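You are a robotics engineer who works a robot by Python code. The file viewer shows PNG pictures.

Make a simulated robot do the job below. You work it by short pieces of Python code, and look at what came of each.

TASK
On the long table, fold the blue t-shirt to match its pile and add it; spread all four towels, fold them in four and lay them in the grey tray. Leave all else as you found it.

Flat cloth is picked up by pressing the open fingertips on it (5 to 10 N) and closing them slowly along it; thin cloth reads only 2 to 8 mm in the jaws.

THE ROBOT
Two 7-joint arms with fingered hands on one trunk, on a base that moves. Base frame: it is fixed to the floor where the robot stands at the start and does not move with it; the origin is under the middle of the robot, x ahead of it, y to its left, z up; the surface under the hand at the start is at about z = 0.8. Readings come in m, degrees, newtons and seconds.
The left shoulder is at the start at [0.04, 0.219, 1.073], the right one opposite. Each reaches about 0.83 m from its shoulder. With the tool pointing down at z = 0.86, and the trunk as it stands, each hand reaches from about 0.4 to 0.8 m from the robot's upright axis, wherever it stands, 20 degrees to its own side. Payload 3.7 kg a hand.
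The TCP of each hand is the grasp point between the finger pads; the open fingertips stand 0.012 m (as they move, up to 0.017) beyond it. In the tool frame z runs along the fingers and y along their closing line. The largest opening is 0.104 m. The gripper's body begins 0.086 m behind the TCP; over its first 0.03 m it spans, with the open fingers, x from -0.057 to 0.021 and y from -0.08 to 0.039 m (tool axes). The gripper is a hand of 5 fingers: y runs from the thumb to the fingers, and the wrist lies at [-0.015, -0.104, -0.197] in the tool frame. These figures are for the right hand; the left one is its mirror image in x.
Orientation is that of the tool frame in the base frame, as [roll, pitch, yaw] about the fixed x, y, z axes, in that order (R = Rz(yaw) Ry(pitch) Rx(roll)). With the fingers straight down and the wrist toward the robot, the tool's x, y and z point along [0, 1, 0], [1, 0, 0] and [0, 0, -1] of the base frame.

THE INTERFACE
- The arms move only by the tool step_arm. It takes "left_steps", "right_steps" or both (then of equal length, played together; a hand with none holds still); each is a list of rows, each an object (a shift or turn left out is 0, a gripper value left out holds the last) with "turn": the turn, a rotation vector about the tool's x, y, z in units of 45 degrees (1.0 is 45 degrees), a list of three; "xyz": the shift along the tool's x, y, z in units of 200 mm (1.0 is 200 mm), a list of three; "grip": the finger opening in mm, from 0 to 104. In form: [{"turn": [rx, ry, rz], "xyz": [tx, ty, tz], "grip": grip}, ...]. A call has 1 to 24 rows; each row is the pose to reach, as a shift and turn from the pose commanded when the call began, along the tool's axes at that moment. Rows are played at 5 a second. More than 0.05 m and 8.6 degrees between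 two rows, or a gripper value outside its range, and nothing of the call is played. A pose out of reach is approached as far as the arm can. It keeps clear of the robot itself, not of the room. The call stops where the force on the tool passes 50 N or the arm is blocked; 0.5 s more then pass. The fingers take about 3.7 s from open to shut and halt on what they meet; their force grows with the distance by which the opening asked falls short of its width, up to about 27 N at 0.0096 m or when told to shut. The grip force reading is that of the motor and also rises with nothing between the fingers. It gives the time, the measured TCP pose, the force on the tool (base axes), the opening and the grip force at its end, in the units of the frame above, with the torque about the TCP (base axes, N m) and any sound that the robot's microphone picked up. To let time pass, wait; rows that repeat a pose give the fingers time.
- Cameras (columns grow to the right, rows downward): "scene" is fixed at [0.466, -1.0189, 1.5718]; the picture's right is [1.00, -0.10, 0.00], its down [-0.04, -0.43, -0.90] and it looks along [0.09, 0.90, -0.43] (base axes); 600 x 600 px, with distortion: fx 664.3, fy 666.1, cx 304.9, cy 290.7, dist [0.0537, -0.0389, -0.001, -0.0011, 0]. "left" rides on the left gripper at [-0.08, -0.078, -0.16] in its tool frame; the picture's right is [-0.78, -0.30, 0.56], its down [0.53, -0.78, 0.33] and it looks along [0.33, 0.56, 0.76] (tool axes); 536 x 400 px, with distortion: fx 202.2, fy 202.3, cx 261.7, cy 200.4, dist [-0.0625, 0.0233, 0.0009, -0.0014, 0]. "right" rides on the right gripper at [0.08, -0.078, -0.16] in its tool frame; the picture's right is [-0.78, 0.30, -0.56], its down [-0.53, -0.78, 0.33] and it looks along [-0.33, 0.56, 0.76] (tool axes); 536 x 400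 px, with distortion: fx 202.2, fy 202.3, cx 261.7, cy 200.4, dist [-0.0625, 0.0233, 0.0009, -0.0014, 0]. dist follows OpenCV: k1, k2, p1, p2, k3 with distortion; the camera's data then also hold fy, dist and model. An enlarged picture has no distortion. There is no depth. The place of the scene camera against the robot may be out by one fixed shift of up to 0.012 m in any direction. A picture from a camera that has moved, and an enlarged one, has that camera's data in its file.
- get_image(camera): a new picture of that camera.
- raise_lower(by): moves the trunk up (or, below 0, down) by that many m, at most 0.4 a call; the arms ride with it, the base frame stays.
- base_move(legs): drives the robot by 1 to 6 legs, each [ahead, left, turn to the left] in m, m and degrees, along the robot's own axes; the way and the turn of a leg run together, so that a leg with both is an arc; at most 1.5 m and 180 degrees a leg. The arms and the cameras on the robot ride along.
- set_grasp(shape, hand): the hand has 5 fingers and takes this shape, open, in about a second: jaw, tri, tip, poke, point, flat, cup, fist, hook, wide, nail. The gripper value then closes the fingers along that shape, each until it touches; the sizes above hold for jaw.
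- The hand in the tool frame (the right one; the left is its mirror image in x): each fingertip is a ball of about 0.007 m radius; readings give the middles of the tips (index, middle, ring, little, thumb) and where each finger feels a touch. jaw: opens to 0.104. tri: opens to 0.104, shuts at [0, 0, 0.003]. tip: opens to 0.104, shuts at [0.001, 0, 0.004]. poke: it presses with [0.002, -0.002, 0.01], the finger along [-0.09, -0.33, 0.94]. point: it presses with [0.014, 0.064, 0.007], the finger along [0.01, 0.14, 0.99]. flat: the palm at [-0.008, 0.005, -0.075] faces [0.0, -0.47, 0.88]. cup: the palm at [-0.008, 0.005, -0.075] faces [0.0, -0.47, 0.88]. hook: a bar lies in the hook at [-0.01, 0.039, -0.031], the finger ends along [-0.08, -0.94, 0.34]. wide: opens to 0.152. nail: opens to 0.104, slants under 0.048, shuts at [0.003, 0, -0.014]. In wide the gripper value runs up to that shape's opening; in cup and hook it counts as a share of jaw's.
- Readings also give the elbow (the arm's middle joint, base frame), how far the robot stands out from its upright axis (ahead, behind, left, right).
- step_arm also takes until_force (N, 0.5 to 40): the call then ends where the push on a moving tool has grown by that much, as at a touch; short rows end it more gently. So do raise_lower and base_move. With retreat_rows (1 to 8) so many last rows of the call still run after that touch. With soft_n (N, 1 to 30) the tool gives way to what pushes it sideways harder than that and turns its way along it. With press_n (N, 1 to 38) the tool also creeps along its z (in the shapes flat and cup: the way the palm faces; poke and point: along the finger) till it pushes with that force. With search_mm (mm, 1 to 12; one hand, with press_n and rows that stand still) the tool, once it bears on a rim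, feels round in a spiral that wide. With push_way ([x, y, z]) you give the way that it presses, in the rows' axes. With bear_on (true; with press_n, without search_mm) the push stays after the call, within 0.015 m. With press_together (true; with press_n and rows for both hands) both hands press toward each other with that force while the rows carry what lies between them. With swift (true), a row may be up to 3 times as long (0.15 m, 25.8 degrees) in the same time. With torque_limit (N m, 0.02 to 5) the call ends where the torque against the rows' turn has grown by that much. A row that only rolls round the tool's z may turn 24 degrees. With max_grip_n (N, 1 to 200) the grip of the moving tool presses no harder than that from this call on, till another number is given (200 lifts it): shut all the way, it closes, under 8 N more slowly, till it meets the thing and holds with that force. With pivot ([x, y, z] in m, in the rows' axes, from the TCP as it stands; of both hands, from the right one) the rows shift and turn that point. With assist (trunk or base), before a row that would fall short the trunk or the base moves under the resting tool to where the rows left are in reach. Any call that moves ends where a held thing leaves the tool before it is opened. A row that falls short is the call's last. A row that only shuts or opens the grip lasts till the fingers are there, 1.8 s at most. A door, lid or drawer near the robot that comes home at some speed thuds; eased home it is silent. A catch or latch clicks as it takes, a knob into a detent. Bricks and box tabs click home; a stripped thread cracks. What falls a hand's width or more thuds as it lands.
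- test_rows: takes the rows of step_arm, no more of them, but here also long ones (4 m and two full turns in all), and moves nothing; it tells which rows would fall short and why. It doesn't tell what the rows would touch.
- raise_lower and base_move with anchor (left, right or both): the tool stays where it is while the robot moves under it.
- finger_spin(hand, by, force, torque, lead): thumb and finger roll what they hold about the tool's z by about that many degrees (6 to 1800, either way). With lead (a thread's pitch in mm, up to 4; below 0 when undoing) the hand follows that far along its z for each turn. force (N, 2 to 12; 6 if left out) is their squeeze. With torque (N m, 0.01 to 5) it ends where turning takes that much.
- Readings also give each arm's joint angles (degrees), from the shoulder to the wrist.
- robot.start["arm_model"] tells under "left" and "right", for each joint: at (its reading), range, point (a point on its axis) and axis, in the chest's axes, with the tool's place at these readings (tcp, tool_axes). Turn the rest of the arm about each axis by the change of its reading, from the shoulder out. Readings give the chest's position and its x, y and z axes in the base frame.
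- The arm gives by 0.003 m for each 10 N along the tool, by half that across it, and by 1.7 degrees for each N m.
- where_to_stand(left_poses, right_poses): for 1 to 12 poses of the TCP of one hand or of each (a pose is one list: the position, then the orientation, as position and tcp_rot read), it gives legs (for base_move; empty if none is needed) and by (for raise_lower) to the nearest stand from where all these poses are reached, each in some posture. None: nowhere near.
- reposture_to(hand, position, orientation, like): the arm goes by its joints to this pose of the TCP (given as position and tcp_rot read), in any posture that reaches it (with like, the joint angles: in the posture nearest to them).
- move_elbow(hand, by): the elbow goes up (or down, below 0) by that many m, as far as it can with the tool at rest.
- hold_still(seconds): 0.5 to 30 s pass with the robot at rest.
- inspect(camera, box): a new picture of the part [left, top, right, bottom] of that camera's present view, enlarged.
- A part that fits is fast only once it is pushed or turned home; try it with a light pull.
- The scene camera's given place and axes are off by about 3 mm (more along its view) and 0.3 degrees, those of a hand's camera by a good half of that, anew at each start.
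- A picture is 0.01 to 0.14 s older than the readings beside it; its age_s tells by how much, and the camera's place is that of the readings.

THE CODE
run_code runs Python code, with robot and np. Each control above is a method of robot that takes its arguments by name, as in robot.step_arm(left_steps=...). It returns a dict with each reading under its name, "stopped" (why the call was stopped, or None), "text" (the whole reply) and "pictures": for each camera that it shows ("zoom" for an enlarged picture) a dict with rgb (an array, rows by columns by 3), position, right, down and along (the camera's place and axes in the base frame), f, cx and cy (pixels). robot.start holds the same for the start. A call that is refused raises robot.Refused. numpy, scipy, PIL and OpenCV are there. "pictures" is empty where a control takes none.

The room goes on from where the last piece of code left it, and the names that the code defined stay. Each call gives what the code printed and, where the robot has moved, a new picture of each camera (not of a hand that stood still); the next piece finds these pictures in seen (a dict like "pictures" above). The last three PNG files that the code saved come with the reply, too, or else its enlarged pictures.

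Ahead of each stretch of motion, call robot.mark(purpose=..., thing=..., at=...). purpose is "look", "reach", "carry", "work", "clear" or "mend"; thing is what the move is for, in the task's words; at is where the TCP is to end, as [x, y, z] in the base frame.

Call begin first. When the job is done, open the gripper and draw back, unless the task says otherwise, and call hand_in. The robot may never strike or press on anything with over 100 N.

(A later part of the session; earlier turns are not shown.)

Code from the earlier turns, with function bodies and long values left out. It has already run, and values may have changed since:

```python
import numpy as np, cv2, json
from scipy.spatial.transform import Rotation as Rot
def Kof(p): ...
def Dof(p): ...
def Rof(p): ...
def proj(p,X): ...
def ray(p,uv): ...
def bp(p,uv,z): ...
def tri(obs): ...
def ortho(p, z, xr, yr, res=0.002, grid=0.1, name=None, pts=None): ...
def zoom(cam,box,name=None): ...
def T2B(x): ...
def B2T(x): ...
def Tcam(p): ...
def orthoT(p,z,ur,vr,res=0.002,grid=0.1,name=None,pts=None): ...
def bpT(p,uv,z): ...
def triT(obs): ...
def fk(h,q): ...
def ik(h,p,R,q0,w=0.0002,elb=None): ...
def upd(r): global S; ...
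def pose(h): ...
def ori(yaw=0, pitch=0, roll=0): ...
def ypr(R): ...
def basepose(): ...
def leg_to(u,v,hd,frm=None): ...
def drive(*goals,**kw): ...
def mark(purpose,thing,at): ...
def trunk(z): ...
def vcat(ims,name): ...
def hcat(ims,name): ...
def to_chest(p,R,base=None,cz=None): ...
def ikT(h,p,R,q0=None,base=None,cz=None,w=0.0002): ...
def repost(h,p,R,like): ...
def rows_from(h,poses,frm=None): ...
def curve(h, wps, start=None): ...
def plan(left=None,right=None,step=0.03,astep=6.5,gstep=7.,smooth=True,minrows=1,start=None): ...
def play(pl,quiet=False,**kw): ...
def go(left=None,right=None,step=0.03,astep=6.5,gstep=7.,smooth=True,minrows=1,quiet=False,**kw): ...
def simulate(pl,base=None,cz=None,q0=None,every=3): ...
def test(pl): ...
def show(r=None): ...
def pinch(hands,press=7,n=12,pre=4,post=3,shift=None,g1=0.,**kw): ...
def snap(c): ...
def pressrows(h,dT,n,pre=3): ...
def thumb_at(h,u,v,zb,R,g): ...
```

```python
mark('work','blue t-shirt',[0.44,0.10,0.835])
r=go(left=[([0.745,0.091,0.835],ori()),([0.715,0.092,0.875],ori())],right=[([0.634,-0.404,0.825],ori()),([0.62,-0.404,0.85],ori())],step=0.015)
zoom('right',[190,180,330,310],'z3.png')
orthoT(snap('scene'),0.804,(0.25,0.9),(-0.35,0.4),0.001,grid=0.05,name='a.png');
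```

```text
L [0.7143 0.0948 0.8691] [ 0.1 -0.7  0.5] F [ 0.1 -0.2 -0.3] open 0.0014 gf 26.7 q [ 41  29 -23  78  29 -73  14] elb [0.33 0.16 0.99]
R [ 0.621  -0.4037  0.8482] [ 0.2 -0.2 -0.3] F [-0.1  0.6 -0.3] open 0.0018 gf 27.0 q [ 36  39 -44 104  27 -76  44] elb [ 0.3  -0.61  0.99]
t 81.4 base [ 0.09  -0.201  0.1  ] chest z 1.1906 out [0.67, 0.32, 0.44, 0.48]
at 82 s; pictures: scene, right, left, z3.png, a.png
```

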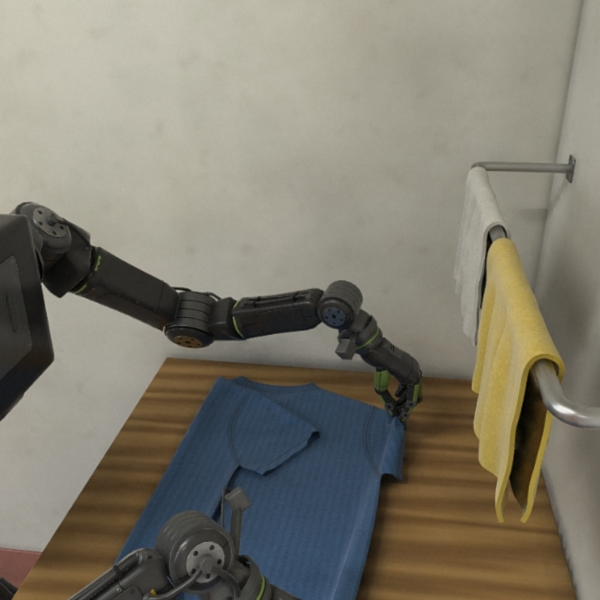

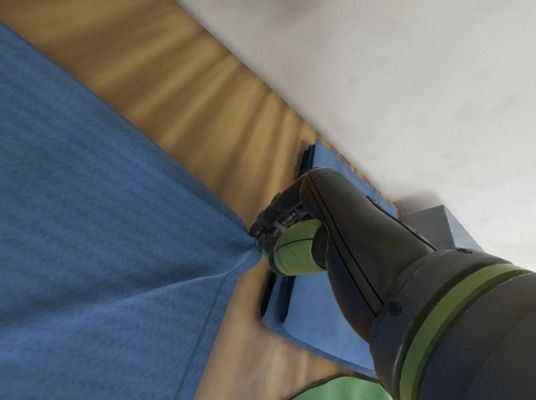

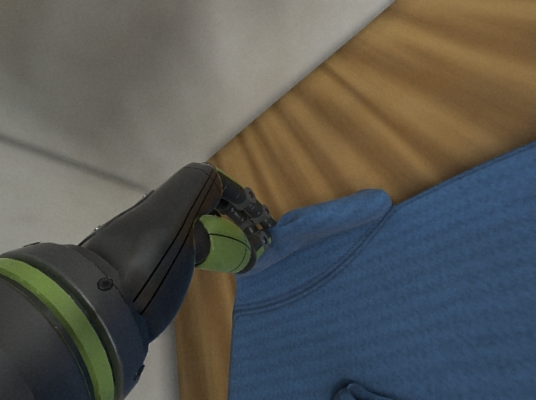

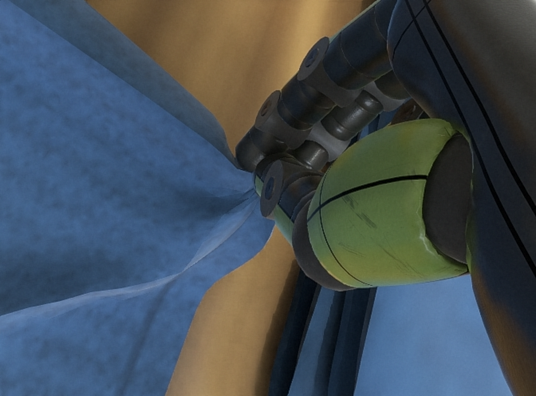

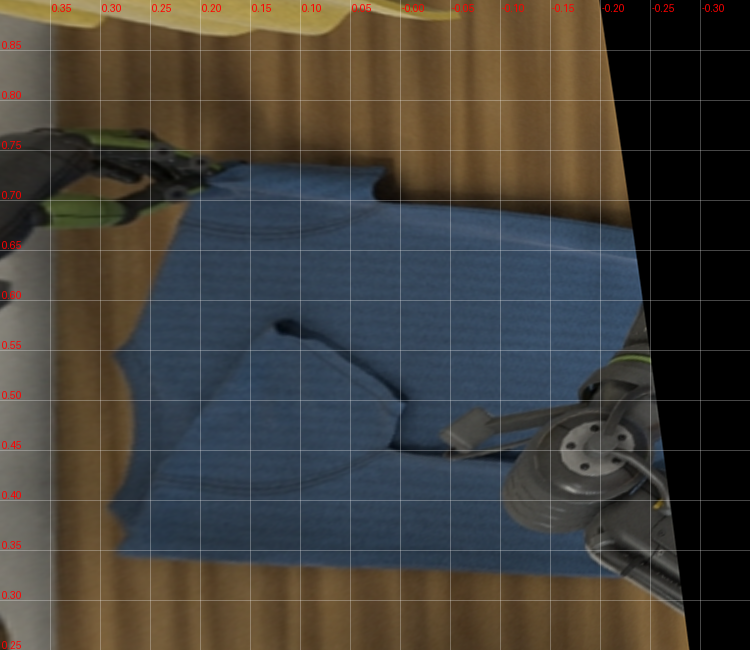

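```python
pl=plan(left=[([0.655,0.096,0.935],ori(0,3)),([0.585,0.099,0.98],ori(0,8)),([0.515,0.102,0.93],ori(0,14)),([0.455,0.104,0.838],ori(0,20))],
        right=[([0.595,-0.403,0.88],ori(0,5)),([0.56,-0.401,0.905],ori(0,14)),([0.535,-0.40,0.872],ori(0,23)),([0.527,-0.40,0.828],ori(0,30))],step=0.018)
simulate(pl,every=8)
r=play(pl)
hcat([orthoT(snap('scene'),0.804,(0.25,0.8),(-0.35,0.4),0.0012,grid=0.05),orthoT(snap('right'),0.80,(0.25,0.8),(-0.5,0.0),0.0012,grid=0.05)],'a.png')
zoom('scene',[120,350,370,600],'z1.png');
```

```text
l 0 [0.707 0.095 0.879] [ 41  29 -23  79  29 -74  14] elb [0.33 0.17 0.99] 
l 8 [0.605 0.098 0.974] [ 30  42 -13 115  35 -88  25] elb [0.27 0.23 0.99] 
l 16 [0.479 0.103 0.885] [-21  42   7 137  19 -60  29] elb [0.06 0.23 0.96] 
l 20 [0.455 0.104 0.838] [-32  35   7 134  11 -45  27] elb [0.01 0.2  0.96] 
r 0 [ 0.618 -0.404  0.853] [ 36  39 -44 104  27 -76  44] elb [ 0.29 -0.61  1.  ] 
r 8 [ 0.569 -0.402  0.902] [ 28  46 -41 125  17 -78  53] elb [ 0.25 -0.64  1.  ] 
r 16 [ 0.529 -0.4    0.849] [  8  50 -45 128 -19 -61  71] elb [ 0.17 -0.65  0.98] 
r 20 [ 0.527 -0.4    0.828] [  4  48 -46 124 -29 -57  76] elb [ 0.16 -0.65  0.97] 
L [0.4554 0.1034 0.8377] [-0.  19.8 -0.5] F [0.2 0.  0.5] open 0.0014 gf 26.6 q [-32  33   9 134  14 -45  24] elb [0.01 0.19 0.96]
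R [ 0.5269 -0.3999  0.8283] [-0.1 29.9  0.2] F [-0.3 -0.4  0.4] open 0.0018 gf 26.7 q [  3  48 -45 125 -29 -57  76] elb [ 0.16 -0.65  0.97]
t 87.4 base [ 0.09  -0.201  0.1  ] chest z 1.1906 out [0.47, 0.32, 0.47, 0.52]
at 87 s; pictures: scene, right, left, a.png, z1.png
```

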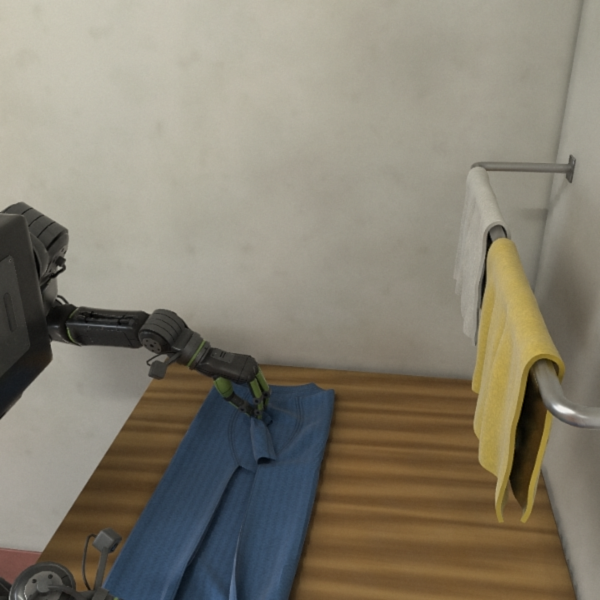

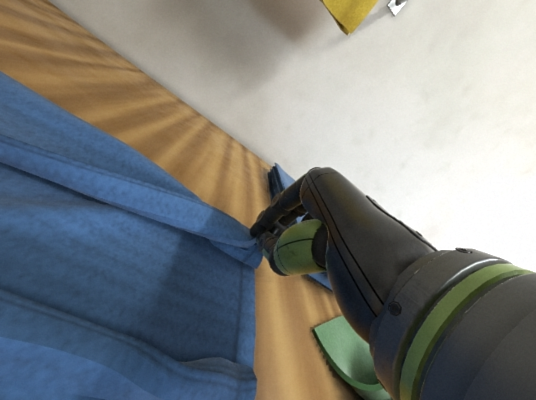

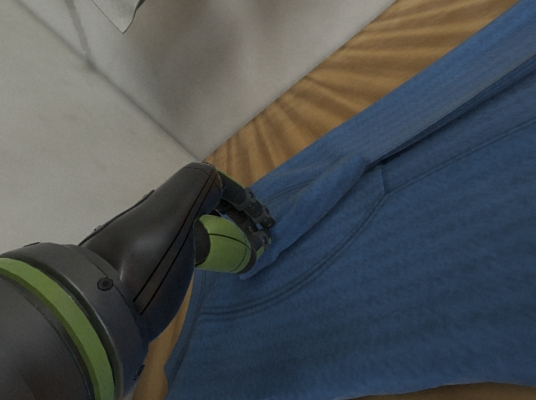

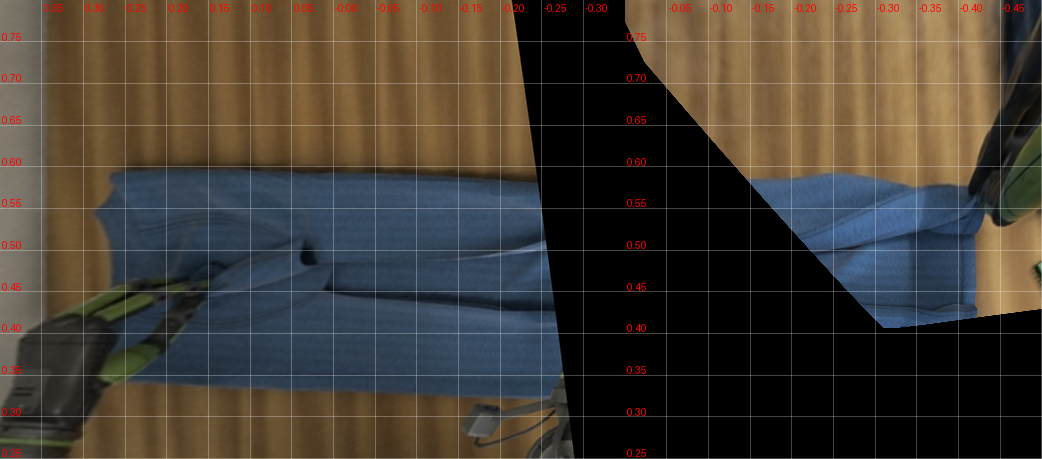

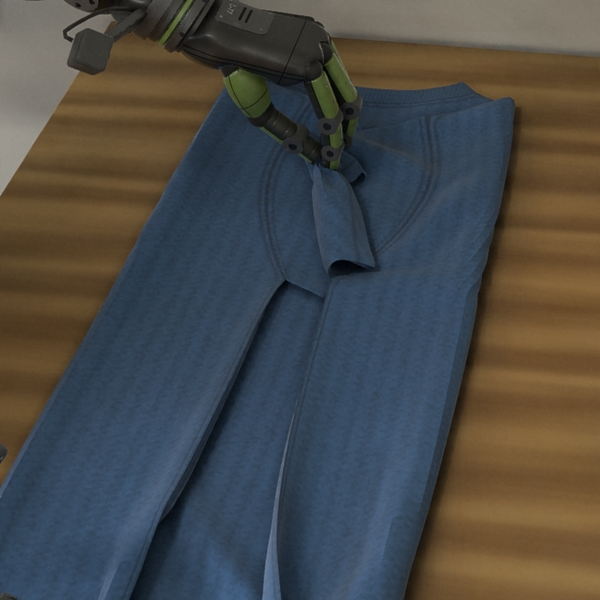

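```python
mark('clear','blue t-shirt',[0.474,0.103,0.836])
r=go(left=[([0.474,0.103,0.836],ori(0,20),0),([0.474,0.103,0.836],None,44)],right=[([0.535,-0.40,0.827],ori(0,30),0),([0.535,-0.40,0.829],None,36)],step=0.006,gstep=6)
hcat([orthoT(snap('scene'),0.804,(0.25,0.8),(-0.35,0.4),0.0012,grid=0.05),orthoT(snap('right'),0.80,(0.25,0.8),(-0.5,0.0),0.0012,grid=0.05)],'a.png')
zoom('scene',[120,350,370,600],'z1.png');zoom('right',[120,160,330,340],'z2.png');
```

```text
L [0.4742 0.1034 0.8366] [ 0.4 20.3  0.1] F [0.3 0.1 0.1] open 0.0434 gf 0.1 q [-28  33   7 132  12 -47  24] elb [0.03 0.19 0.95]
R [ 0.5355 -0.3992  0.8286] [-0.2 30.3  0.3] F [-0.4 -0.2 -0.3] open 0.035 gf 0.0 q [  4  47 -45 124 -28 -56  75] elb [ 0.16 -0.64  0.97]
t 91.3 base [ 0.09  -0.201  0.1  ] chest z 1.1906 out [0.49, 0.32, 0.47, 0.52]
at 91 s; pictures: scene, right, left, a.png, z1.png, z2.png
```

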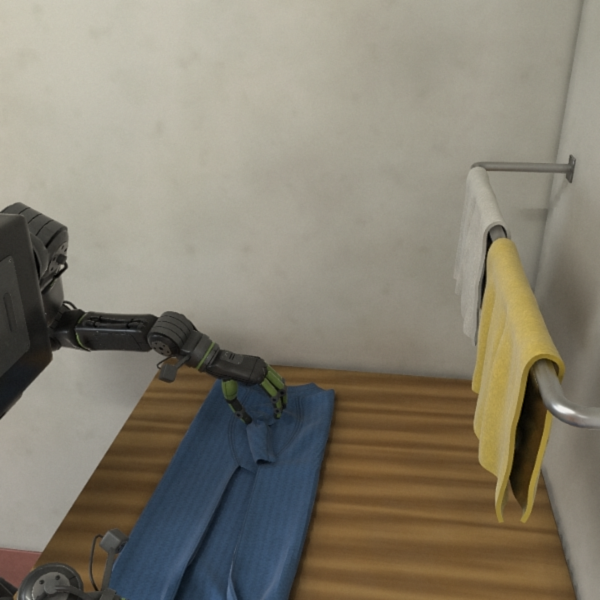

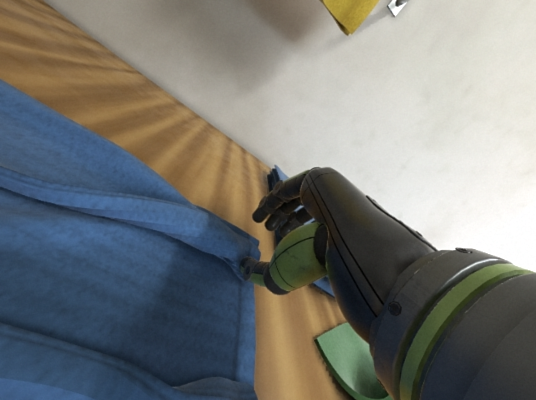

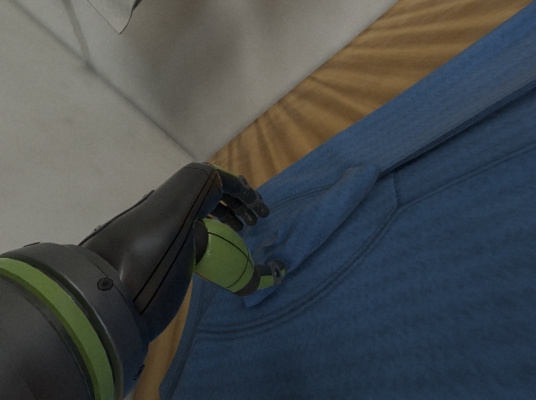

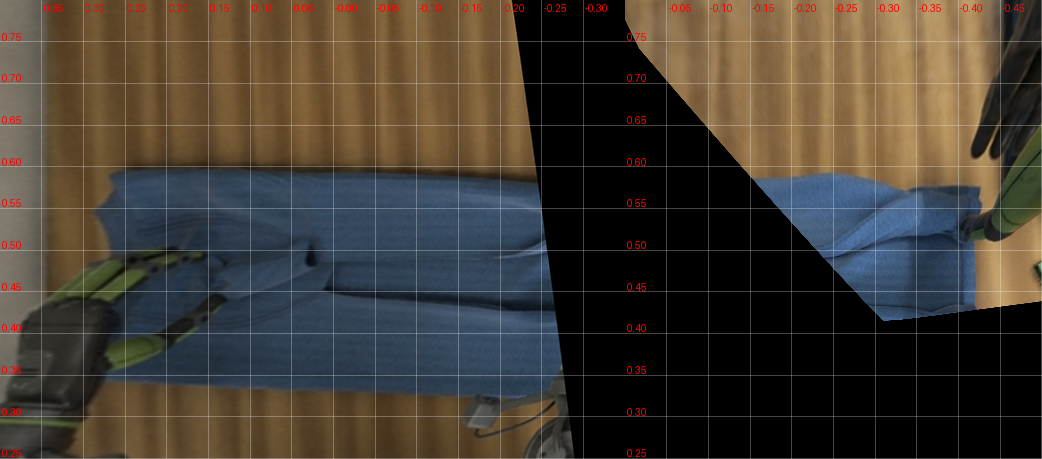

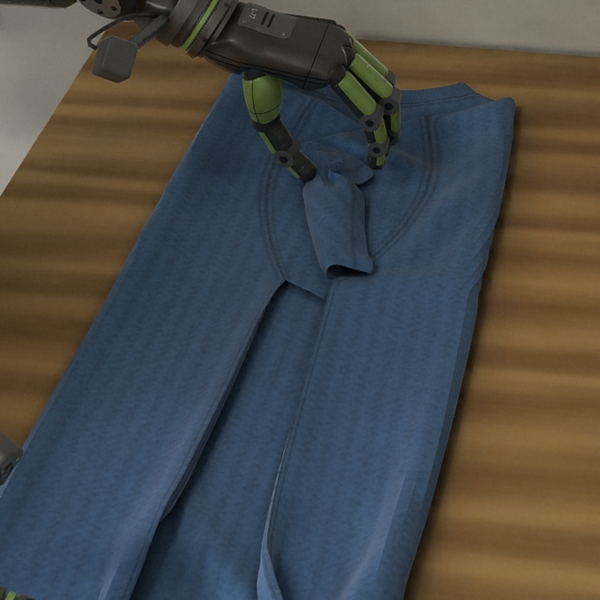

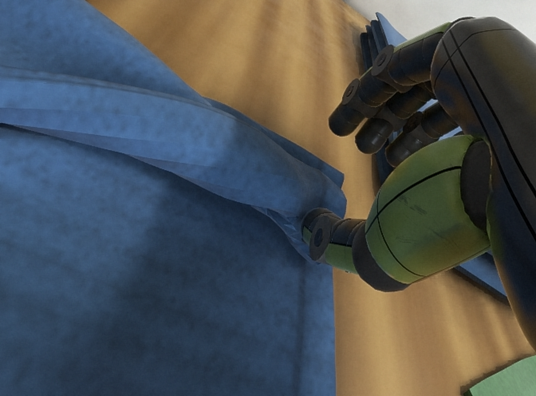

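```python
def fing_at(h,u,v,zb,R,g):
    tip=np.array([0.0025 if h=='left' else -0.0025,(g/2000+0.0075),0.004]); return np.array([u,v,zb+0.007])-R@tip
mark('work','blue t-shirt',[0.35,0.11,0.835])
Rl=ori(0,-20);Rr=ori(0,25)
pl=plan(left=[([0.468,0.10,0.86],ori(0,5),50),(fing_at('left',0.53,0.075,0.83,ori(0,-15),50),ori(0,-15)),(fing_at('left',0.528,0.075,0.812,Rl,50),Rl),(fing_at('left',0.47,0.085,0.812,Rl,50),),(fing_at('left',0.42,0.10,0.812,Rl,50),),(fing_at('left',0.378,0.11,0.813,Rl,50),),(fing_at('left',0.365,0.115,0.86,Rl,50),)],
        right=[(thumb_at('right',0.495,-0.385,0.835,Rr,60),Rr,60),(thumb_at('right',0.53,-0.27,0.835,Rr,60),),(thumb_at('right',0.535,-0.24,0.806,Rr,60),),(thumb_at('right',0.512,-0.30,0.804,Rr,60),),(thumb_at('right',0.49,-0.355,0.803,Rr,60),),(thumb_at('right',0.468,-0.40,0.802,Rr,60),),(thumb_at('right',0.455,-0.405,0.86,ori(0,12),60),ori(0,12))],step=0.016)
simulate(pl,every=8)
r=play(pl)
hcat([orthoT(snap('scene'),0.804,(0.25,0.8),(-0.35,0.4),0.0012,grid=0.05),orthoT(snap('right'),0.80,(0.25,0.8),(-0.5,0.0),0.0012,grid=0.05)],'a.png')
zoom('scene',[120,350,370,600],'z1.png');zoom('right',[60,130,330,400],'z2.png');
```

```text
l 0 [0.472 0.103 0.843] [-25  35   6 133  15 -53  24] elb [0.04 0.2  0.95] 
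l 8 [0.486 0.083 0.857] [  3  42  -8 127  31 -87  29] elb [0.16 0.23 0.96] 
l 16 [0.439 0.083 0.834] [  4  44 -11 125  38 -97  30] elb [0.17 0.24 0.96] 
l 24 [0.342 0.11  0.844] [-24  46  12 141  41 -94  28] elb [0.06 0.25 0.98] 
l 27 [0.336 0.113 0.882] [ -22   48   17  144   49 -100   29] elb [0.07 0.26 0.99] ERR 0.002 0.6
r 0 [ 0.533 -0.398  0.837] [  5  48 -45 125 -25 -58  74] elb [ 0.17 -0.65  0.97] 
r 8 [ 0.545 -0.328  0.861] [ 16  35 -50 126 -18 -73  62] elb [ 0.22 -0.59  0.94] 
r 16 [ 0.544 -0.302  0.83 ] [ 14  30 -53 120 -24 -71  64] elb [ 0.21 -0.56  0.92] 
r 24 [ 0.496 -0.403  0.837] [  5  52 -44 132 -13 -65  69] elb [ 0.16 -0.66  0.99] 
r 27 [ 0.491 -0.405  0.878] [ 15  54 -41 138   7 -77  62] elb [ 0.2  -0.67  1.  ] 
  | left hand out of reach, approached as far as the arm can: row 14 (row 14: joint 4 at its end (1 is at the shoulder); short by 0.014 m and 0.0 degrees)
L [0.3369 0.1125 0.8683] [  0.  -19.9   0.1] F [ 0.2  0.  -0.2] open 0.0486 gf 0.1 q [-26  50  16 144  47 -95  30] elb [0.06 0.26 1.  ]
R [ 0.4911 -0.4051  0.8782] [-0.  11.8  0.2] F [ 0.  -0.2 -0.3] open 0.0584 gf 0.1 q [ 16  55 -44 138   8 -77  64] elb [ 0.2  -0.67  1.01]
t 99.1 base [ 0.09  -0.201  0.1  ] chest z 1.1911 out [0.46, 0.32, 0.54, 0.54]
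at 99 s; pictures: scene, right, left, a.png, z1.png, z2.png
```

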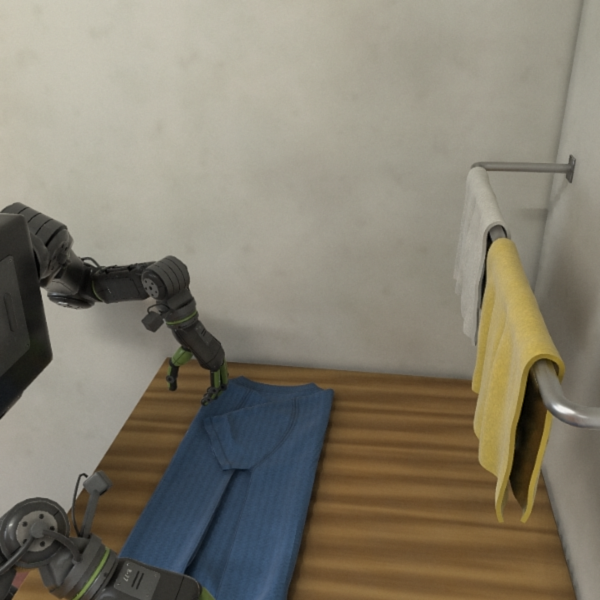

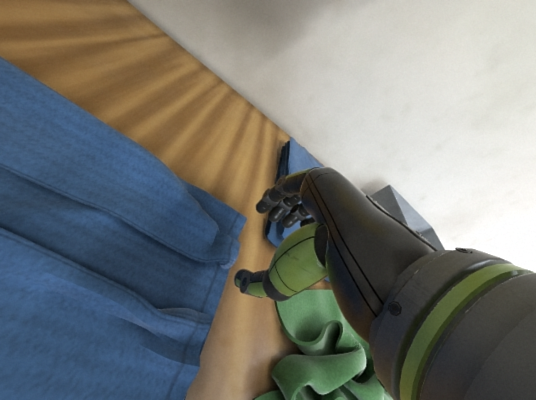

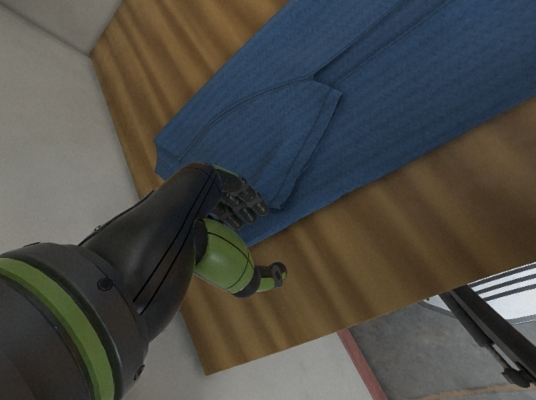

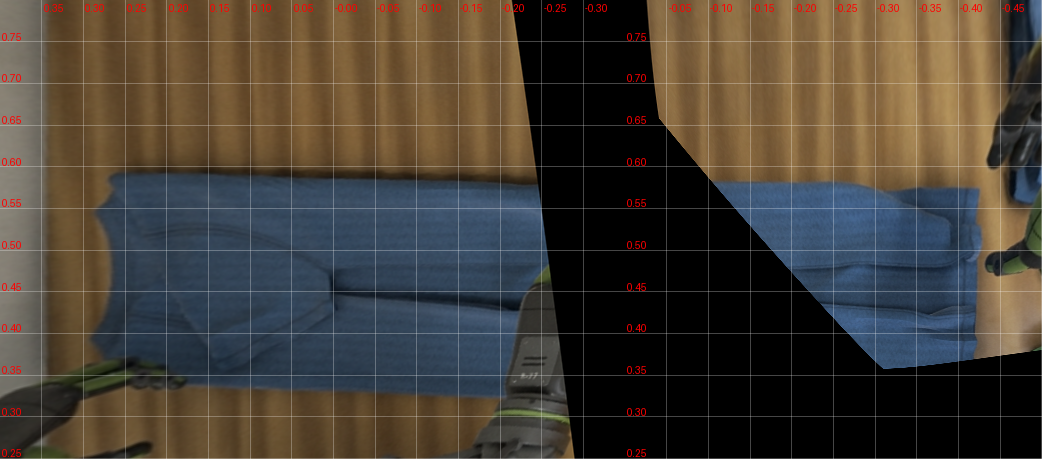

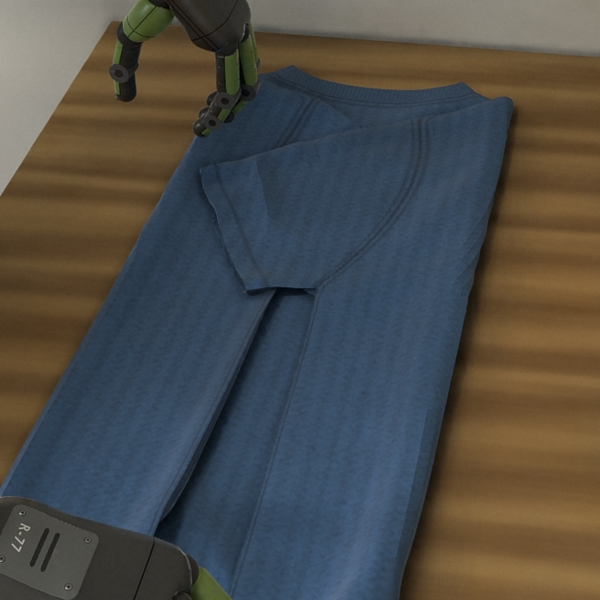

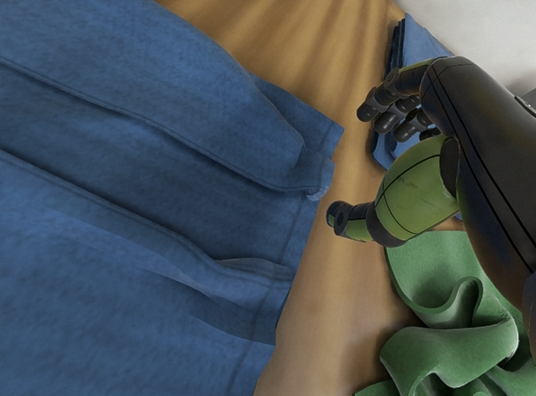

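```python
def rel(p,R,b_from,b_to):
    # pose that the tool must have with the base at b_to, so that it is at (p,R) once the base is at b_from
    Ra=Rot.from_euler('z',b_from[2],degrees=True).as_matrix();Rb=Rot.from_euler('z',b_to[2],degrees=True).as_matrix()
    return Rb@Ra.T@(np.array(p)-[b_from[0],b_from[1],0])+[b_to[0],b_to[1],0],Rb@Ra.T@R
def chk(items,base,cz=None):
    for h,p,R in items:
        pc,Rc,Rb,o=to_chest(p,R,base,cz)
        q,e,a,pts=ikT(h,p,R,[35,30,-35,105,25,-80,35],base,cz,w=0.0005)
        print(h[0],'rel',np.round(pc,2),ypr(Rc),np.round(q).astype(int),'elb',np.round(pts[3],2),'elb rel',np.round(Rb.T@(pts[3]-o),2),'wr rel',np.round(Rb.T@(pts[5]-o),2),'ERR %.3f %.1f'%(e,a) if e>0.002 or a>1 else '')
B1=(0.06,-0.15,50)
chk([('left',[0.372,0.224,0.815],ori(75)),('right',[0.561,0.215,0.808],ori(105)),('left',[0.366,0.07,0.97],ori(75,5)),('right',[0.555,0.06,0.965],ori(105,5)),('left',[0.361,-0.07,1.10],ori(75,10)),('right',[0.55,-0.08,1.095],ori(105,10))],B1)
for B2 in [(0.0,-0.55,35),(-0.03,-0.52,25),(0.04,-0.58,40)]:
    print(B2)
    chk([('left',[0.361,-0.07,1.10],ori(75,10)),('right',[0.55,-0.08,1.095],ori(105,10)),('left',[0.352,-0.355,0.845],ori(70,15)),('right',[0.54,-0.365,0.84],ori(100,15)),('left',[0.35,-0.44,0.83],ori(55,-10)),('right',[0.54,-0.45,0.83],ori(85,-10))],B2)
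```

```text
l rel [ 0.49  0.   -0.38] [25. -0.  0.] [  33    0  -52   89  -10 -101   72] elb [0.05 0.15 0.93] elb rel [ 0.22  0.2  -0.26] wr rel [ 0.39 -0.03 -0.18] 
r rel [ 0.6  -0.15 -0.38] [55. -0.  0.] [ 45  19 -30  61  58 -68 -43] elb [ 0.47 -0.14  0.99] elb rel [ 0.27 -0.31 -0.2 ] wr rel [ 0.55 -0.24 -0.19] 
l rel [ 0.37 -0.09 -0.22] [25.  5.  0.] [  90  -11  -96  103   60 -115  134] elb [0.17 0.21 1.19] elb rel [ 0.35  0.14 -0.  ] wr rel [ 0.25 -0.13 -0.03] 
r rel [ 0.48 -0.24 -0.23] [55.  5.  0.] [ 34  49 -18 104  79 -80 -26] elb [ 0.52 -0.31  1.03] elb rel [ 0.18 -0.45 -0.17] wr rel [ 0.42 -0.35 -0.04] 
l rel [ 0.25 -0.18 -0.09] [25. 10.  0.] [136 -23 -90 100 101 -97 142] elb [0.15 0.08 1.39] elb rel [0.24 0.08 0.2 ] wr rel [ 0.14 -0.18  0.1 ] ERR 0.023 7.3
r rel [ 0.37 -0.33 -0.1 ] [55. 10.  0.] [  30   44   25  116   92 -115  -21] elb [ 0.51 -0.31  1.01] elb rel [ 0.17 -0.45 -0.18] wr rel [ 0.3  -0.45  0.08] 
(0.0, -0.55, 35)
l rel [ 0.57  0.19 -0.09] [40. 10.  0.] [  86   28  -69   96   38 -115   86] elb [ 0.07 -0.07  1.18] elb rel [ 0.33  0.36 -0.01] wr rel [0.46 0.11 0.08] 
r rel [ 0.72  0.07 -0.1 ] [70. 10.  0.] [ 94 -11 -53   8  93 -62 -58] elb [ 0.37 -0.47  1.23] elb rel [ 0.35 -0.14  0.04] wr rel [ 0.63 -0.07  0.07] ERR 0.027 8.2
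l rel [ 0.4  -0.04 -0.35] [35. 15. -0.] [  22  -12  -63   94  -42 -115   79] elb [ 0.05 -0.34  0.91] elb rel [ 0.16  0.14 -0.28] wr rel [ 0.27 -0.12 -0.18] 
r rel [ 0.55 -0.16 -0.35] [65. 15.  0.] [ 33  28 -22  77  77 -69 -56] elb [ 0.38 -0.72  0.96] elb rel [ 0.21 -0.36 -0.23] wr rel [ 0.5  -0.3  -0.19] 
l rel [ 0.35 -0.11 -0.36] [ 20. -10.   0.] [  39   -8  -73   95    8 -115   93] elb [ 0.11 -0.28  0.95] elb rel [ 0.24  0.16 -0.24] wr rel [ 0.28 -0.12 -0.15] 
r rel [ 0.5  -0.23 -0.36] [ 50. -10.   0.] [ 35  38 -32  91  59 -78 -24] elb [ 0.4  -0.76  0.99] elb rel [ 0.2 -0.4 -0.2] wr rel [ 0.47 -0.29 -0.15] 
(-0.03, -0.52, 25)
l rel [ 0.54  0.24 -0.09] [50. 10. -0.] [  96   37  -82  101   49 -115   99] elb [ 0.08 -0.03  1.22] elb rel [0.3  0.4  0.03] wr rel [0.44 0.15 0.09] 
r rel [ 0.71  0.15 -0.1 ] [80. 10. -0.] [ 93 -17 -50   8  91 -59 -62] elb [ 0.32 -0.48  1.22] elb rel [ 0.34 -0.11  0.03] wr rel [ 0.61 -0.01  0.06] ERR 0.045 13.3
l rel [ 0.42 -0.01 -0.35] [45. 15.  0.] [  20  -14  -55   91  -49 -115   79] elb [ 0.06 -0.34  0.91] elb rel [ 0.15  0.13 -0.28] wr rel [ 0.3  -0.11 -0.18] 
r rel [ 0.58 -0.1  -0.35] [75. 15.  0.] [ 44  16 -24  59  75 -74 -68] elb [ 0.34 -0.68  0.99] elb rel [ 0.27 -0.3  -0.21] wr rel [ 0.56 -0.25 -0.19] 
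l rel [ 0.38 -0.09 -0.36] [ 30. -10.  -0.] [  46   -5  -75   92   18 -115  105] elb [ 0.14 -0.25  0.98] elb rel [ 0.27  0.17 -0.21] wr rel [ 0.31 -0.11 -0.15] 
r rel [ 0.55 -0.18 -0.36] [ 60. -10.   0.] [ 44  26 -35  75  58 -80 -36] elb [ 0.35 -0.73  1.  ] elb rel [ 0.25 -0.35 -0.2 ] wr rel [ 0.52 -0.24 -0.15] 
(0.04, -0.58, 40)
l rel [ 0.57  0.18 -0.09] [35. 10.  0.] [  80   28  -61   97   31 -115   77] elb [ 0.06 -0.1   1.15] elb rel [ 0.33  0.35 -0.04] wr rel [0.45 0.12 0.08] 
r rel [ 0.71  0.06 -0.1 ] [65. 10.  0.] [ 94 -10 -48   8  85 -63 -54] elb [ 0.4  -0.47  1.23] elb rel [ 0.35 -0.15  0.04] wr rel [ 0.63 -0.08  0.07] ERR 0.017 5.1
l rel [ 0.38 -0.03 -0.35] [30. 15.  0.] [  21   -6  -66  102  -40 -115   77] elb [ 0.05 -0.35  0.9 ] elb rel [ 0.16  0.17 -0.29] wr rel [ 0.24 -0.09 -0.18] 
r rel [ 0.52 -0.16 -0.35] [60. 15.  0.] [ 27  33 -24  89  75 -62 -46] elb [ 0.42 -0.76  0.96] elb rel [ 0.18 -0.38 -0.23] wr rel [ 0.46 -0.3  -0.19] 
l rel [ 0.33 -0.09 -0.36] [ 15. -10.   0.] [  42   -3  -79  103   15 -115   96] elb [ 0.12 -0.27  0.96] elb rel [ 0.25  0.19 -0.23] wr rel [ 0.26 -0.1  -0.15] 
r rel [ 0.47 -0.22 -0.36] [ 45. -10.   0.] [ 30  42 -33 101  57 -76 -13] elb [ 0.45 -0.79  0.99] elb rel [ 0.18 -0.42 -0.2 ] wr rel [ 0.43 -0.28 -0.15]
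at 99 s; pictures: none, as the robot has not moved
```

```python
B1=(0.05,-0.21,54)
chk([('left',[0.372,0.232,0.815],ori(62)),('right',[0.565,0.223,0.808],ori(90)),('left',[0.367,0.11,0.95],ori(52,8)),('right',[0.56,0.10,0.945],ori(92,8)),('left',[0.363,0.02,1.04],ori(45,15)),('right',[0.556,0.01,1.035],ori(94,15))],B1)
for B2 in [(0.0,-0.47,32),(0.02,-0.44,30),(0.02,-0.52,36)]:
    print(B2)
    chk([('left',[0.363,0.02,1.04],ori(45,15)),('right',[0.556,0.01,1.035],ori(94,15)),('left',[0.358,-0.14,1.05],ori(35,15)),('right',[0.55,-0.15,1.045],ori(96,15)),('left',[0.352,-0.355,0.845],ori(20,10)),('right',[0.545,-0.365,0.84],ori(100,15)),('left',[0.35,-0.44,0.83],ori(10,0)),('right',[0.54,-0.45,0.83],ori(85,-10))],B2)
b0=basepose()
pL,RL=rel([0.368,0.215,0.89],ori(62),B1,b0);pR,RR=rel([0.56,0.205,0.885],ori(90),B1,b0)
pl=plan(left=[(pL*0.5+0.5*pose('left')[0]+[0.03,0,0.03],ori(4,-8)),(pL,RL,50)],right=[(pR*0.5+0.5*pose('right')[0]+[0,0,0.02],ori(18,6)),(pR,RR,50)],step=0.035)
simulate(pl,every=4);test(pl)
```

```text
l rel [ 0.55 -0.   -0.38] [ 8. -0.  0.] [ 42   4 -55  80   4 -84  60] elb [0.02 0.14 0.96] elb rel [ 0.26  0.23 -0.23] wr rel [ 0.44 -0.   -0.18] 
r rel [ 0.65 -0.16 -0.38] [36. -0.  0.] [ 50  16 -32  51  50 -59 -27] elb [ 0.46 -0.15  1.01] elb rel [ 0.29 -0.29 -0.18] wr rel [ 0.58 -0.24 -0.19] 
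l rel [ 0.45 -0.07 -0.24] [-2.  8.  0.] [  54    3  -68  108   10 -108   70] elb [0.05 0.16 1.01] elb rel [ 0.3   0.22 -0.18] wr rel [ 0.31 -0.05 -0.06] 
r rel [ 0.55 -0.23 -0.25] [38.  8. -0.] [ 37  40 -21  97  62 -73 -14] elb [ 0.51 -0.29  1.01] elb rel [ 0.21 -0.41 -0.19] wr rel [ 0.46 -0.32 -0.07] 
l rel [ 0.37 -0.12 -0.15] [-9. 15.  0.] [  80   -5  -81  117   31 -115   93] elb [0.11 0.18 1.14] elb rel [ 0.35  0.18 -0.05] wr rel [ 0.22 -0.08  0.01] 
r rel [ 0.48 -0.28 -0.16] [40. 15.  0.] [ 26  45   4 113  74 -84 -15] elb [ 0.5  -0.34  1.  ] elb rel [ 0.16 -0.44 -0.19] wr rel [ 0.37 -0.39  0.01] 
(0.0, -0.47, 32)
l rel [ 0.57  0.22 -0.15] [13. 15. -0.] [ 49  30 -31 112  16 -99  44] elb [ 0.02 -0.02  1.02] elb rel [ 0.26  0.37 -0.17] wr rel [0.42 0.2  0.01] 
r rel [ 0.73  0.11 -0.16] [62. 15. -0.] [ 87 -14 -52   8  91 -49 -54] elb [ 0.36 -0.39  1.19] elb rel [ 0.34 -0.12 -0.  ] wr rel [ 0.62 -0.04 -0.  ] ERR 0.022 6.1
l rel [ 0.48  0.09 -0.14] [ 3. 15.  0.] [  50   16  -41  126   10 -115   48] elb [ 0.08 -0.07  1.  ] elb rel [ 0.29  0.3  -0.19] wr rel [0.33 0.1  0.02] 
r rel [ 0.64 -0.02 -0.15] [64. 15. -0.] [ 65   7 -25  61  63 -79 -37] elb [ 0.42 -0.5   1.08] elb rel [ 0.33 -0.25 -0.12] wr rel [ 0.58 -0.16  0.02] 
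l rel [ 0.36 -0.09 -0.35] [-12.  10.   0.] [ 23   2 -69 114 -18 -94  55] elb [ 0.03 -0.2   0.9 ] elb rel [ 0.17  0.22 -0.29] wr rel [ 0.23 -0.05 -0.17] 
r rel [ 0.52 -0.2  -0.35] [68. 15.  0.] [ 31  37 -25  81  88 -68 -60] elb [ 0.37 -0.71  0.98] elb rel [ 0.19 -0.4  -0.21] wr rel [ 0.47 -0.35 -0.19] 
l rel [ 0.31 -0.16 -0.36] [-22.  -0.   0.] [ 28  -7 -74 104  -5 -96  54] elb [ 0.08 -0.23  0.92] elb rel [ 0.19  0.16 -0.27] wr rel [ 0.22 -0.11 -0.16] 
r rel [ 0.47 -0.27 -0.36] [ 53. -10.   0.] [ 28  44 -27  95  65 -78 -30] elb [ 0.37 -0.75  1.  ] elb rel [ 0.17 -0.43 -0.2 ] wr rel [ 0.44 -0.33 -0.15] 
(0.02, -0.44, 30)
l rel [ 0.53  0.23 -0.15] [15. 15.  0.] [  45   32  -29  121   15 -105   47] elb [0.04 0.01 1.01] elb rel [ 0.25  0.38 -0.18] wr rel [0.38 0.2  0.01] 
r rel [ 0.69  0.12 -0.16] [64. 15.  0.] [ 87 -17 -30   8  69 -56 -54] elb [ 0.37 -0.37  1.19] elb rel [ 0.34 -0.12  0.  ] wr rel [ 0.62 -0.02  0.  ] ERR 0.008 2.2
l rel [ 0.44  0.09 -0.14] [ 5. 15.  0.] [  68   29  -63  133   28 -115   77] elb [0.11 0.03 1.09] elb rel [ 0.31  0.36 -0.1 ] wr rel [0.29 0.09 0.02] 
r rel [ 0.6  -0.01 -0.15] [66. 15.  0.] [ 61   9 -26  71  64 -81 -32] elb [ 0.43 -0.5   1.06] elb rel [ 0.33 -0.26 -0.13] wr rel [ 0.56 -0.16  0.02] 
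l rel [ 0.33 -0.09 -0.35] [-10.  10.   0.] [ 20   1 -72 116 -22 -98  58] elb [ 0.05 -0.18  0.9 ] elb rel [ 0.16  0.21 -0.3 ] wr rel [ 0.2  -0.05 -0.17] 
r rel [ 0.49 -0.2  -0.35] [70. 15.  0.] [ 27  39 -23  86  88 -69 -60] elb [ 0.37 -0.71  0.98] elb rel [ 0.17 -0.41 -0.22] wr rel [ 0.45 -0.35 -0.19] 
l rel [ 0.29 -0.16 -0.36] [-20.  -0.   0.] [ 23  -9 -76 105 -11 -99  55] elb [ 0.09 -0.22  0.91] elb rel [ 0.17  0.15 -0.28] wr rel [ 0.19 -0.12 -0.16] 
r rel [ 0.45 -0.27 -0.36] [ 55. -10.   0.] [ 25  47 -26 100  66 -77 -30] elb [ 0.37 -0.75  1.  ] elb rel [ 0.15 -0.44 -0.19] wr rel [ 0.42 -0.33 -0.15] 
(0.02, -0.52, 36)
l rel [ 0.59  0.24 -0.15] [ 9. 15.  0.] [ 50  32 -30 105  20 -91  39] elb [ 0.01 -0.06  1.03] elb rel [ 0.26  0.38 -0.16] wr rel [0.44 0.23 0.01] 
r rel [ 0.75  0.11 -0.16] [58. 15.  0.] [ 87 -15 -58   8  94 -45 -50] elb [ 0.37 -0.42  1.19] elb rel [ 0.34 -0.12 -0.  ] wr rel [ 0.62 -0.03 -0.01] ERR 0.029 7.5
l rel [ 0.5   0.11 -0.14] [-1. 15.  0.] [  49   21  -38  125   16 -108   45] elb [ 0.05 -0.09  1.01] elb rel [ 0.28  0.32 -0.18] wr rel [0.35 0.13 0.02] 
r rel [ 0.65 -0.01 -0.15] [60. 15.  0.] [ 66   6 -26  61  60 -76 -33] elb [ 0.43 -0.52  1.08] elb rel [ 0.34 -0.24 -0.11] wr rel [ 0.58 -0.15  0.02] 
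l rel [ 0.37 -0.06 -0.35] [-16.  10.   0.] [ 22   8 -65 118 -13 -90  50] elb [ 0.01 -0.22  0.9 ] elb rel [ 0.16  0.25 -0.29] wr rel [ 0.24 -0.01 -0.17] 
r rel [ 0.52 -0.18 -0.35] [64. 15.  0.] [ 28  36 -23  86  82 -65 -53] elb [ 0.4  -0.73  0.97] elb rel [ 0.18 -0.4  -0.22] wr rel [ 0.46 -0.33 -0.19] 
l rel [ 0.31 -0.13 -0.36] [-26.  -0.   0.] [ 25  -1 -71 110  -4 -94  47] elb [ 0.05 -0.26  0.91] elb rel [ 0.18  0.19 -0.28] wr rel [ 0.23 -0.07 -0.16] 
r rel [ 0.46 -0.25 -0.36] [ 49. -10.  -0.] [ 28  45 -30  99  62 -76 -21] elb [ 0.41 -0.77  0.99] elb rel [ 0.17 -0.43 -0.2 ] wr rel [ 0.43 -0.31 -0.15] 
l 0 [0.355 0.099 0.875] [-17  50   9 143  45 -98  34] elb [0.09 0.26 0.99] 
l 4 [0.451 0.015 0.903] [  17   34  -18  135   30 -112   41] elb [0.22 0.19 0.94] 
l 8 [ 0.56  -0.114  0.906] [  38   17  -43  112   15 -107   52] elb [0.33 0.1  0.96] 
l 12 [ 0.621 -0.208  0.89 ] [ 50   6 -58  90  12 -96  64] elb [0.38 0.04 1.  ] 
r 0 [ 0.501 -0.404  0.882] [ 19  55 -43 136  11 -76  61] elb [ 0.21 -0.67  1.01] 
r 4 [ 0.563 -0.394  0.899] [ 31  51 -43 123  29 -70  44] elb [ 0.25 -0.66  1.02] 
r 8 [ 0.657 -0.38   0.898] [ 46  39 -45  95  49 -65  14] elb [ 0.32 -0.61  1.03] 
r 12 [ 0.726 -0.369  0.885] [ 56  27 -46  67  59 -64 -13] elb [ 0.38 -0.55  1.04] 
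every row is in reach
left fingertips at the last pose, as now bent (base frame): [[0.585, -0.358, 0.884], [0.587, -0.342, 0.884], [0.589, -0.325, 0.887], [0.593, -0.311, 0.9], [0.522, -0.346, 0.886]]
right fingertips at the last pose, as now bent (base frame): [[0.649, -0.512, 0.882], [0.656, -0.527, 0.882], [0.662, -0.543, 0.886], [0.671, -0.556, 0.898], [0.583, -0.546, 0.883]]
at 99 s; pictures: scene
```

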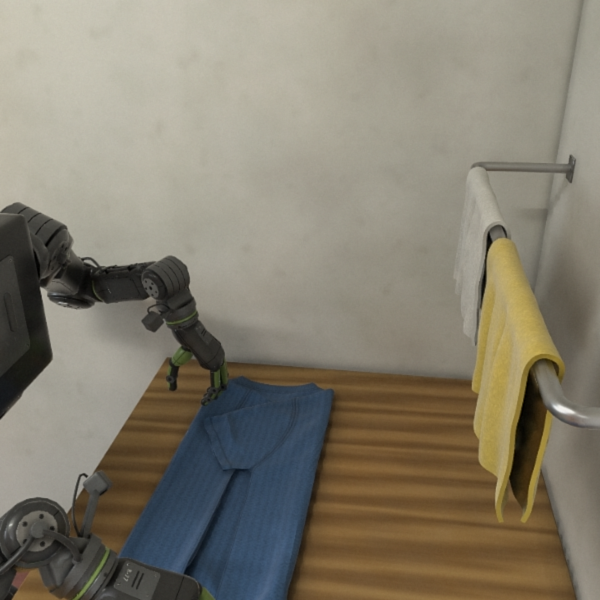

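```python
mark('reach','blue t-shirt',[0.47,0.228,0.815])
r=play(pl,quiet=True)
r=drive(B1)
hcat([orthoT(snap('left'),0.804,(0.25,0.7),(0.0,0.38),0.0008,grid=0.05),orthoT(snap('right'),0.798,(0.25,0.7),(0.0,0.38),0.0008,grid=0.05)],'a.png')
```

```text
L [0.3738 0.2104 0.8883] [61.4 -0.4  0.1] F [ 0.   0.2 -0.1] open 0.0486 gf 0.1 q [ 48   5 -55  92  10 -98  62] elb [0.03 0.16 0.99]
R [0.5658 0.1978 0.8851] [89.5 -0.  -0.1] F [0.4 0.2 0.4] open 0.05 gf 0.1 q [ 58  29 -50  69  61 -62 -10] elb [ 0.51 -0.19  1.05]
t 105.8 base [ 0.055 -0.204 53.4  ] chest z 1.1904 out [0.71, 0.32, 0.3, 0.44]
at 106 s; pictures: scene, right, left, a.png
```

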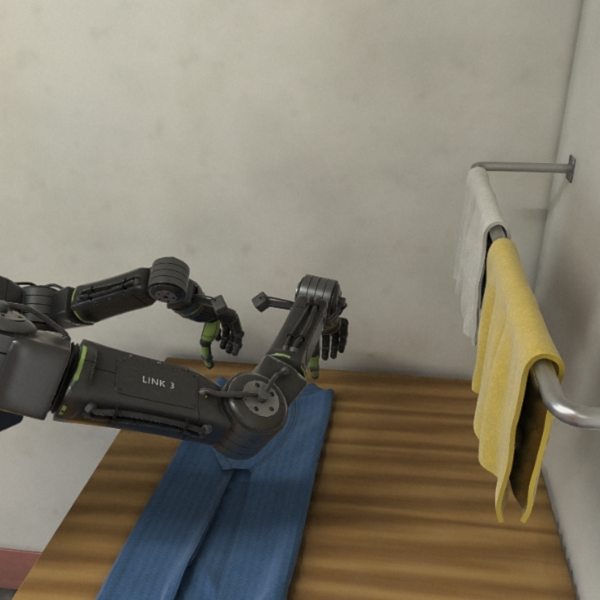

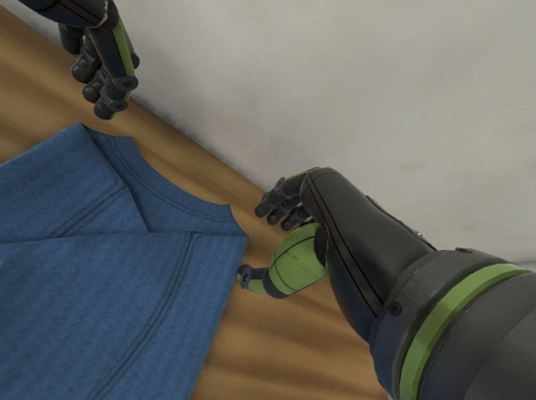

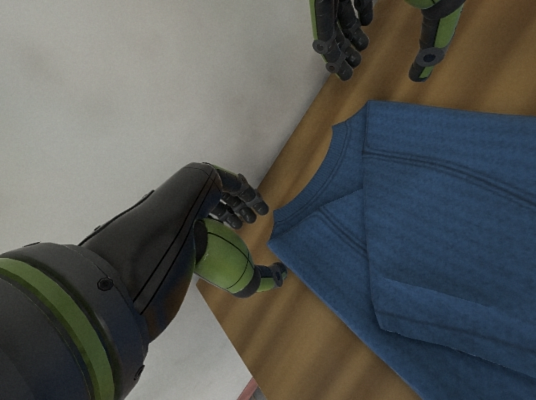

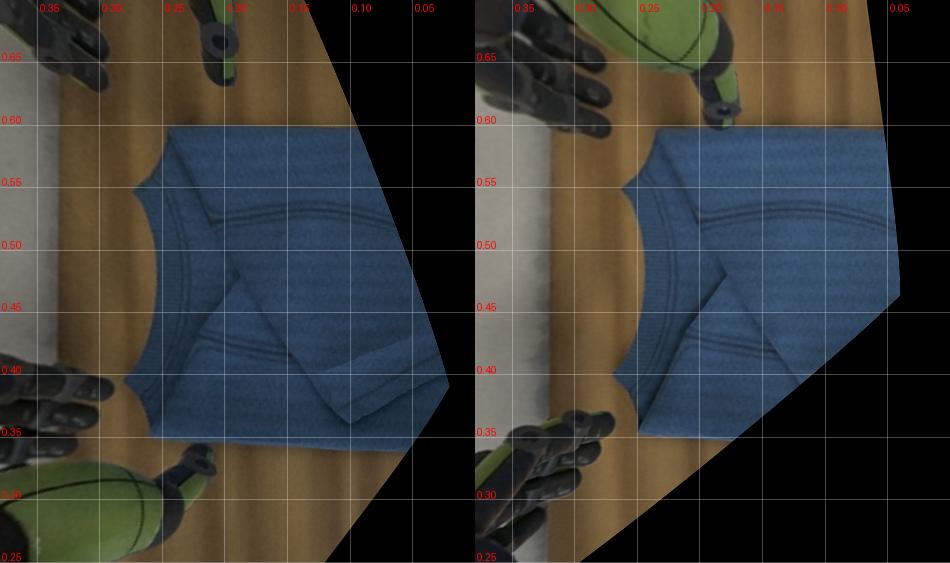

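```python
r=go(left=[([0.374,0.216,0.84],ori(66),56),([0.374,0.216,0.817],)],right=[([0.570,0.193,0.835],ori(90),56),([0.570,0.193,0.811],)],step=0.014,quiet=True)
r=pinch(['left','right'],n=12,pre=5,post=3,shift={'left':-0.008,'right':-0.008})
zoom('left',[190,170,350,320],'z2.png');zoom('right',[170,170,330,320],'z3.png');
```

```text
| left_mean force: [0.88, 0.81, 7.24]
  | right_mean force: [0.33, 1.81, 7.62]
L [0.3721 0.209  0.8113] [65.9  0.5 -0.3] F [0.8 0.8 7.5] open 0.0115 gf 26.5 q [ 41   4 -58  84   2 -89  68] elb [0.02 0.13 0.96]
R [0.5694 0.1875 0.804 ] [90.1  0.6 -0.1] F [0.6 1.7 8.3] open 0.0105 gf 27.1 q [ 51  27 -50  62  62 -53 -18] elb [ 0.5  -0.2   1.02]
t 115.1 base [ 0.055 -0.204 53.4  ] chest z 1.1904 out [0.69, 0.32, 0.3, 0.43]
at 115 s; pictures: scene, right, left, z2.png, z3.png
```

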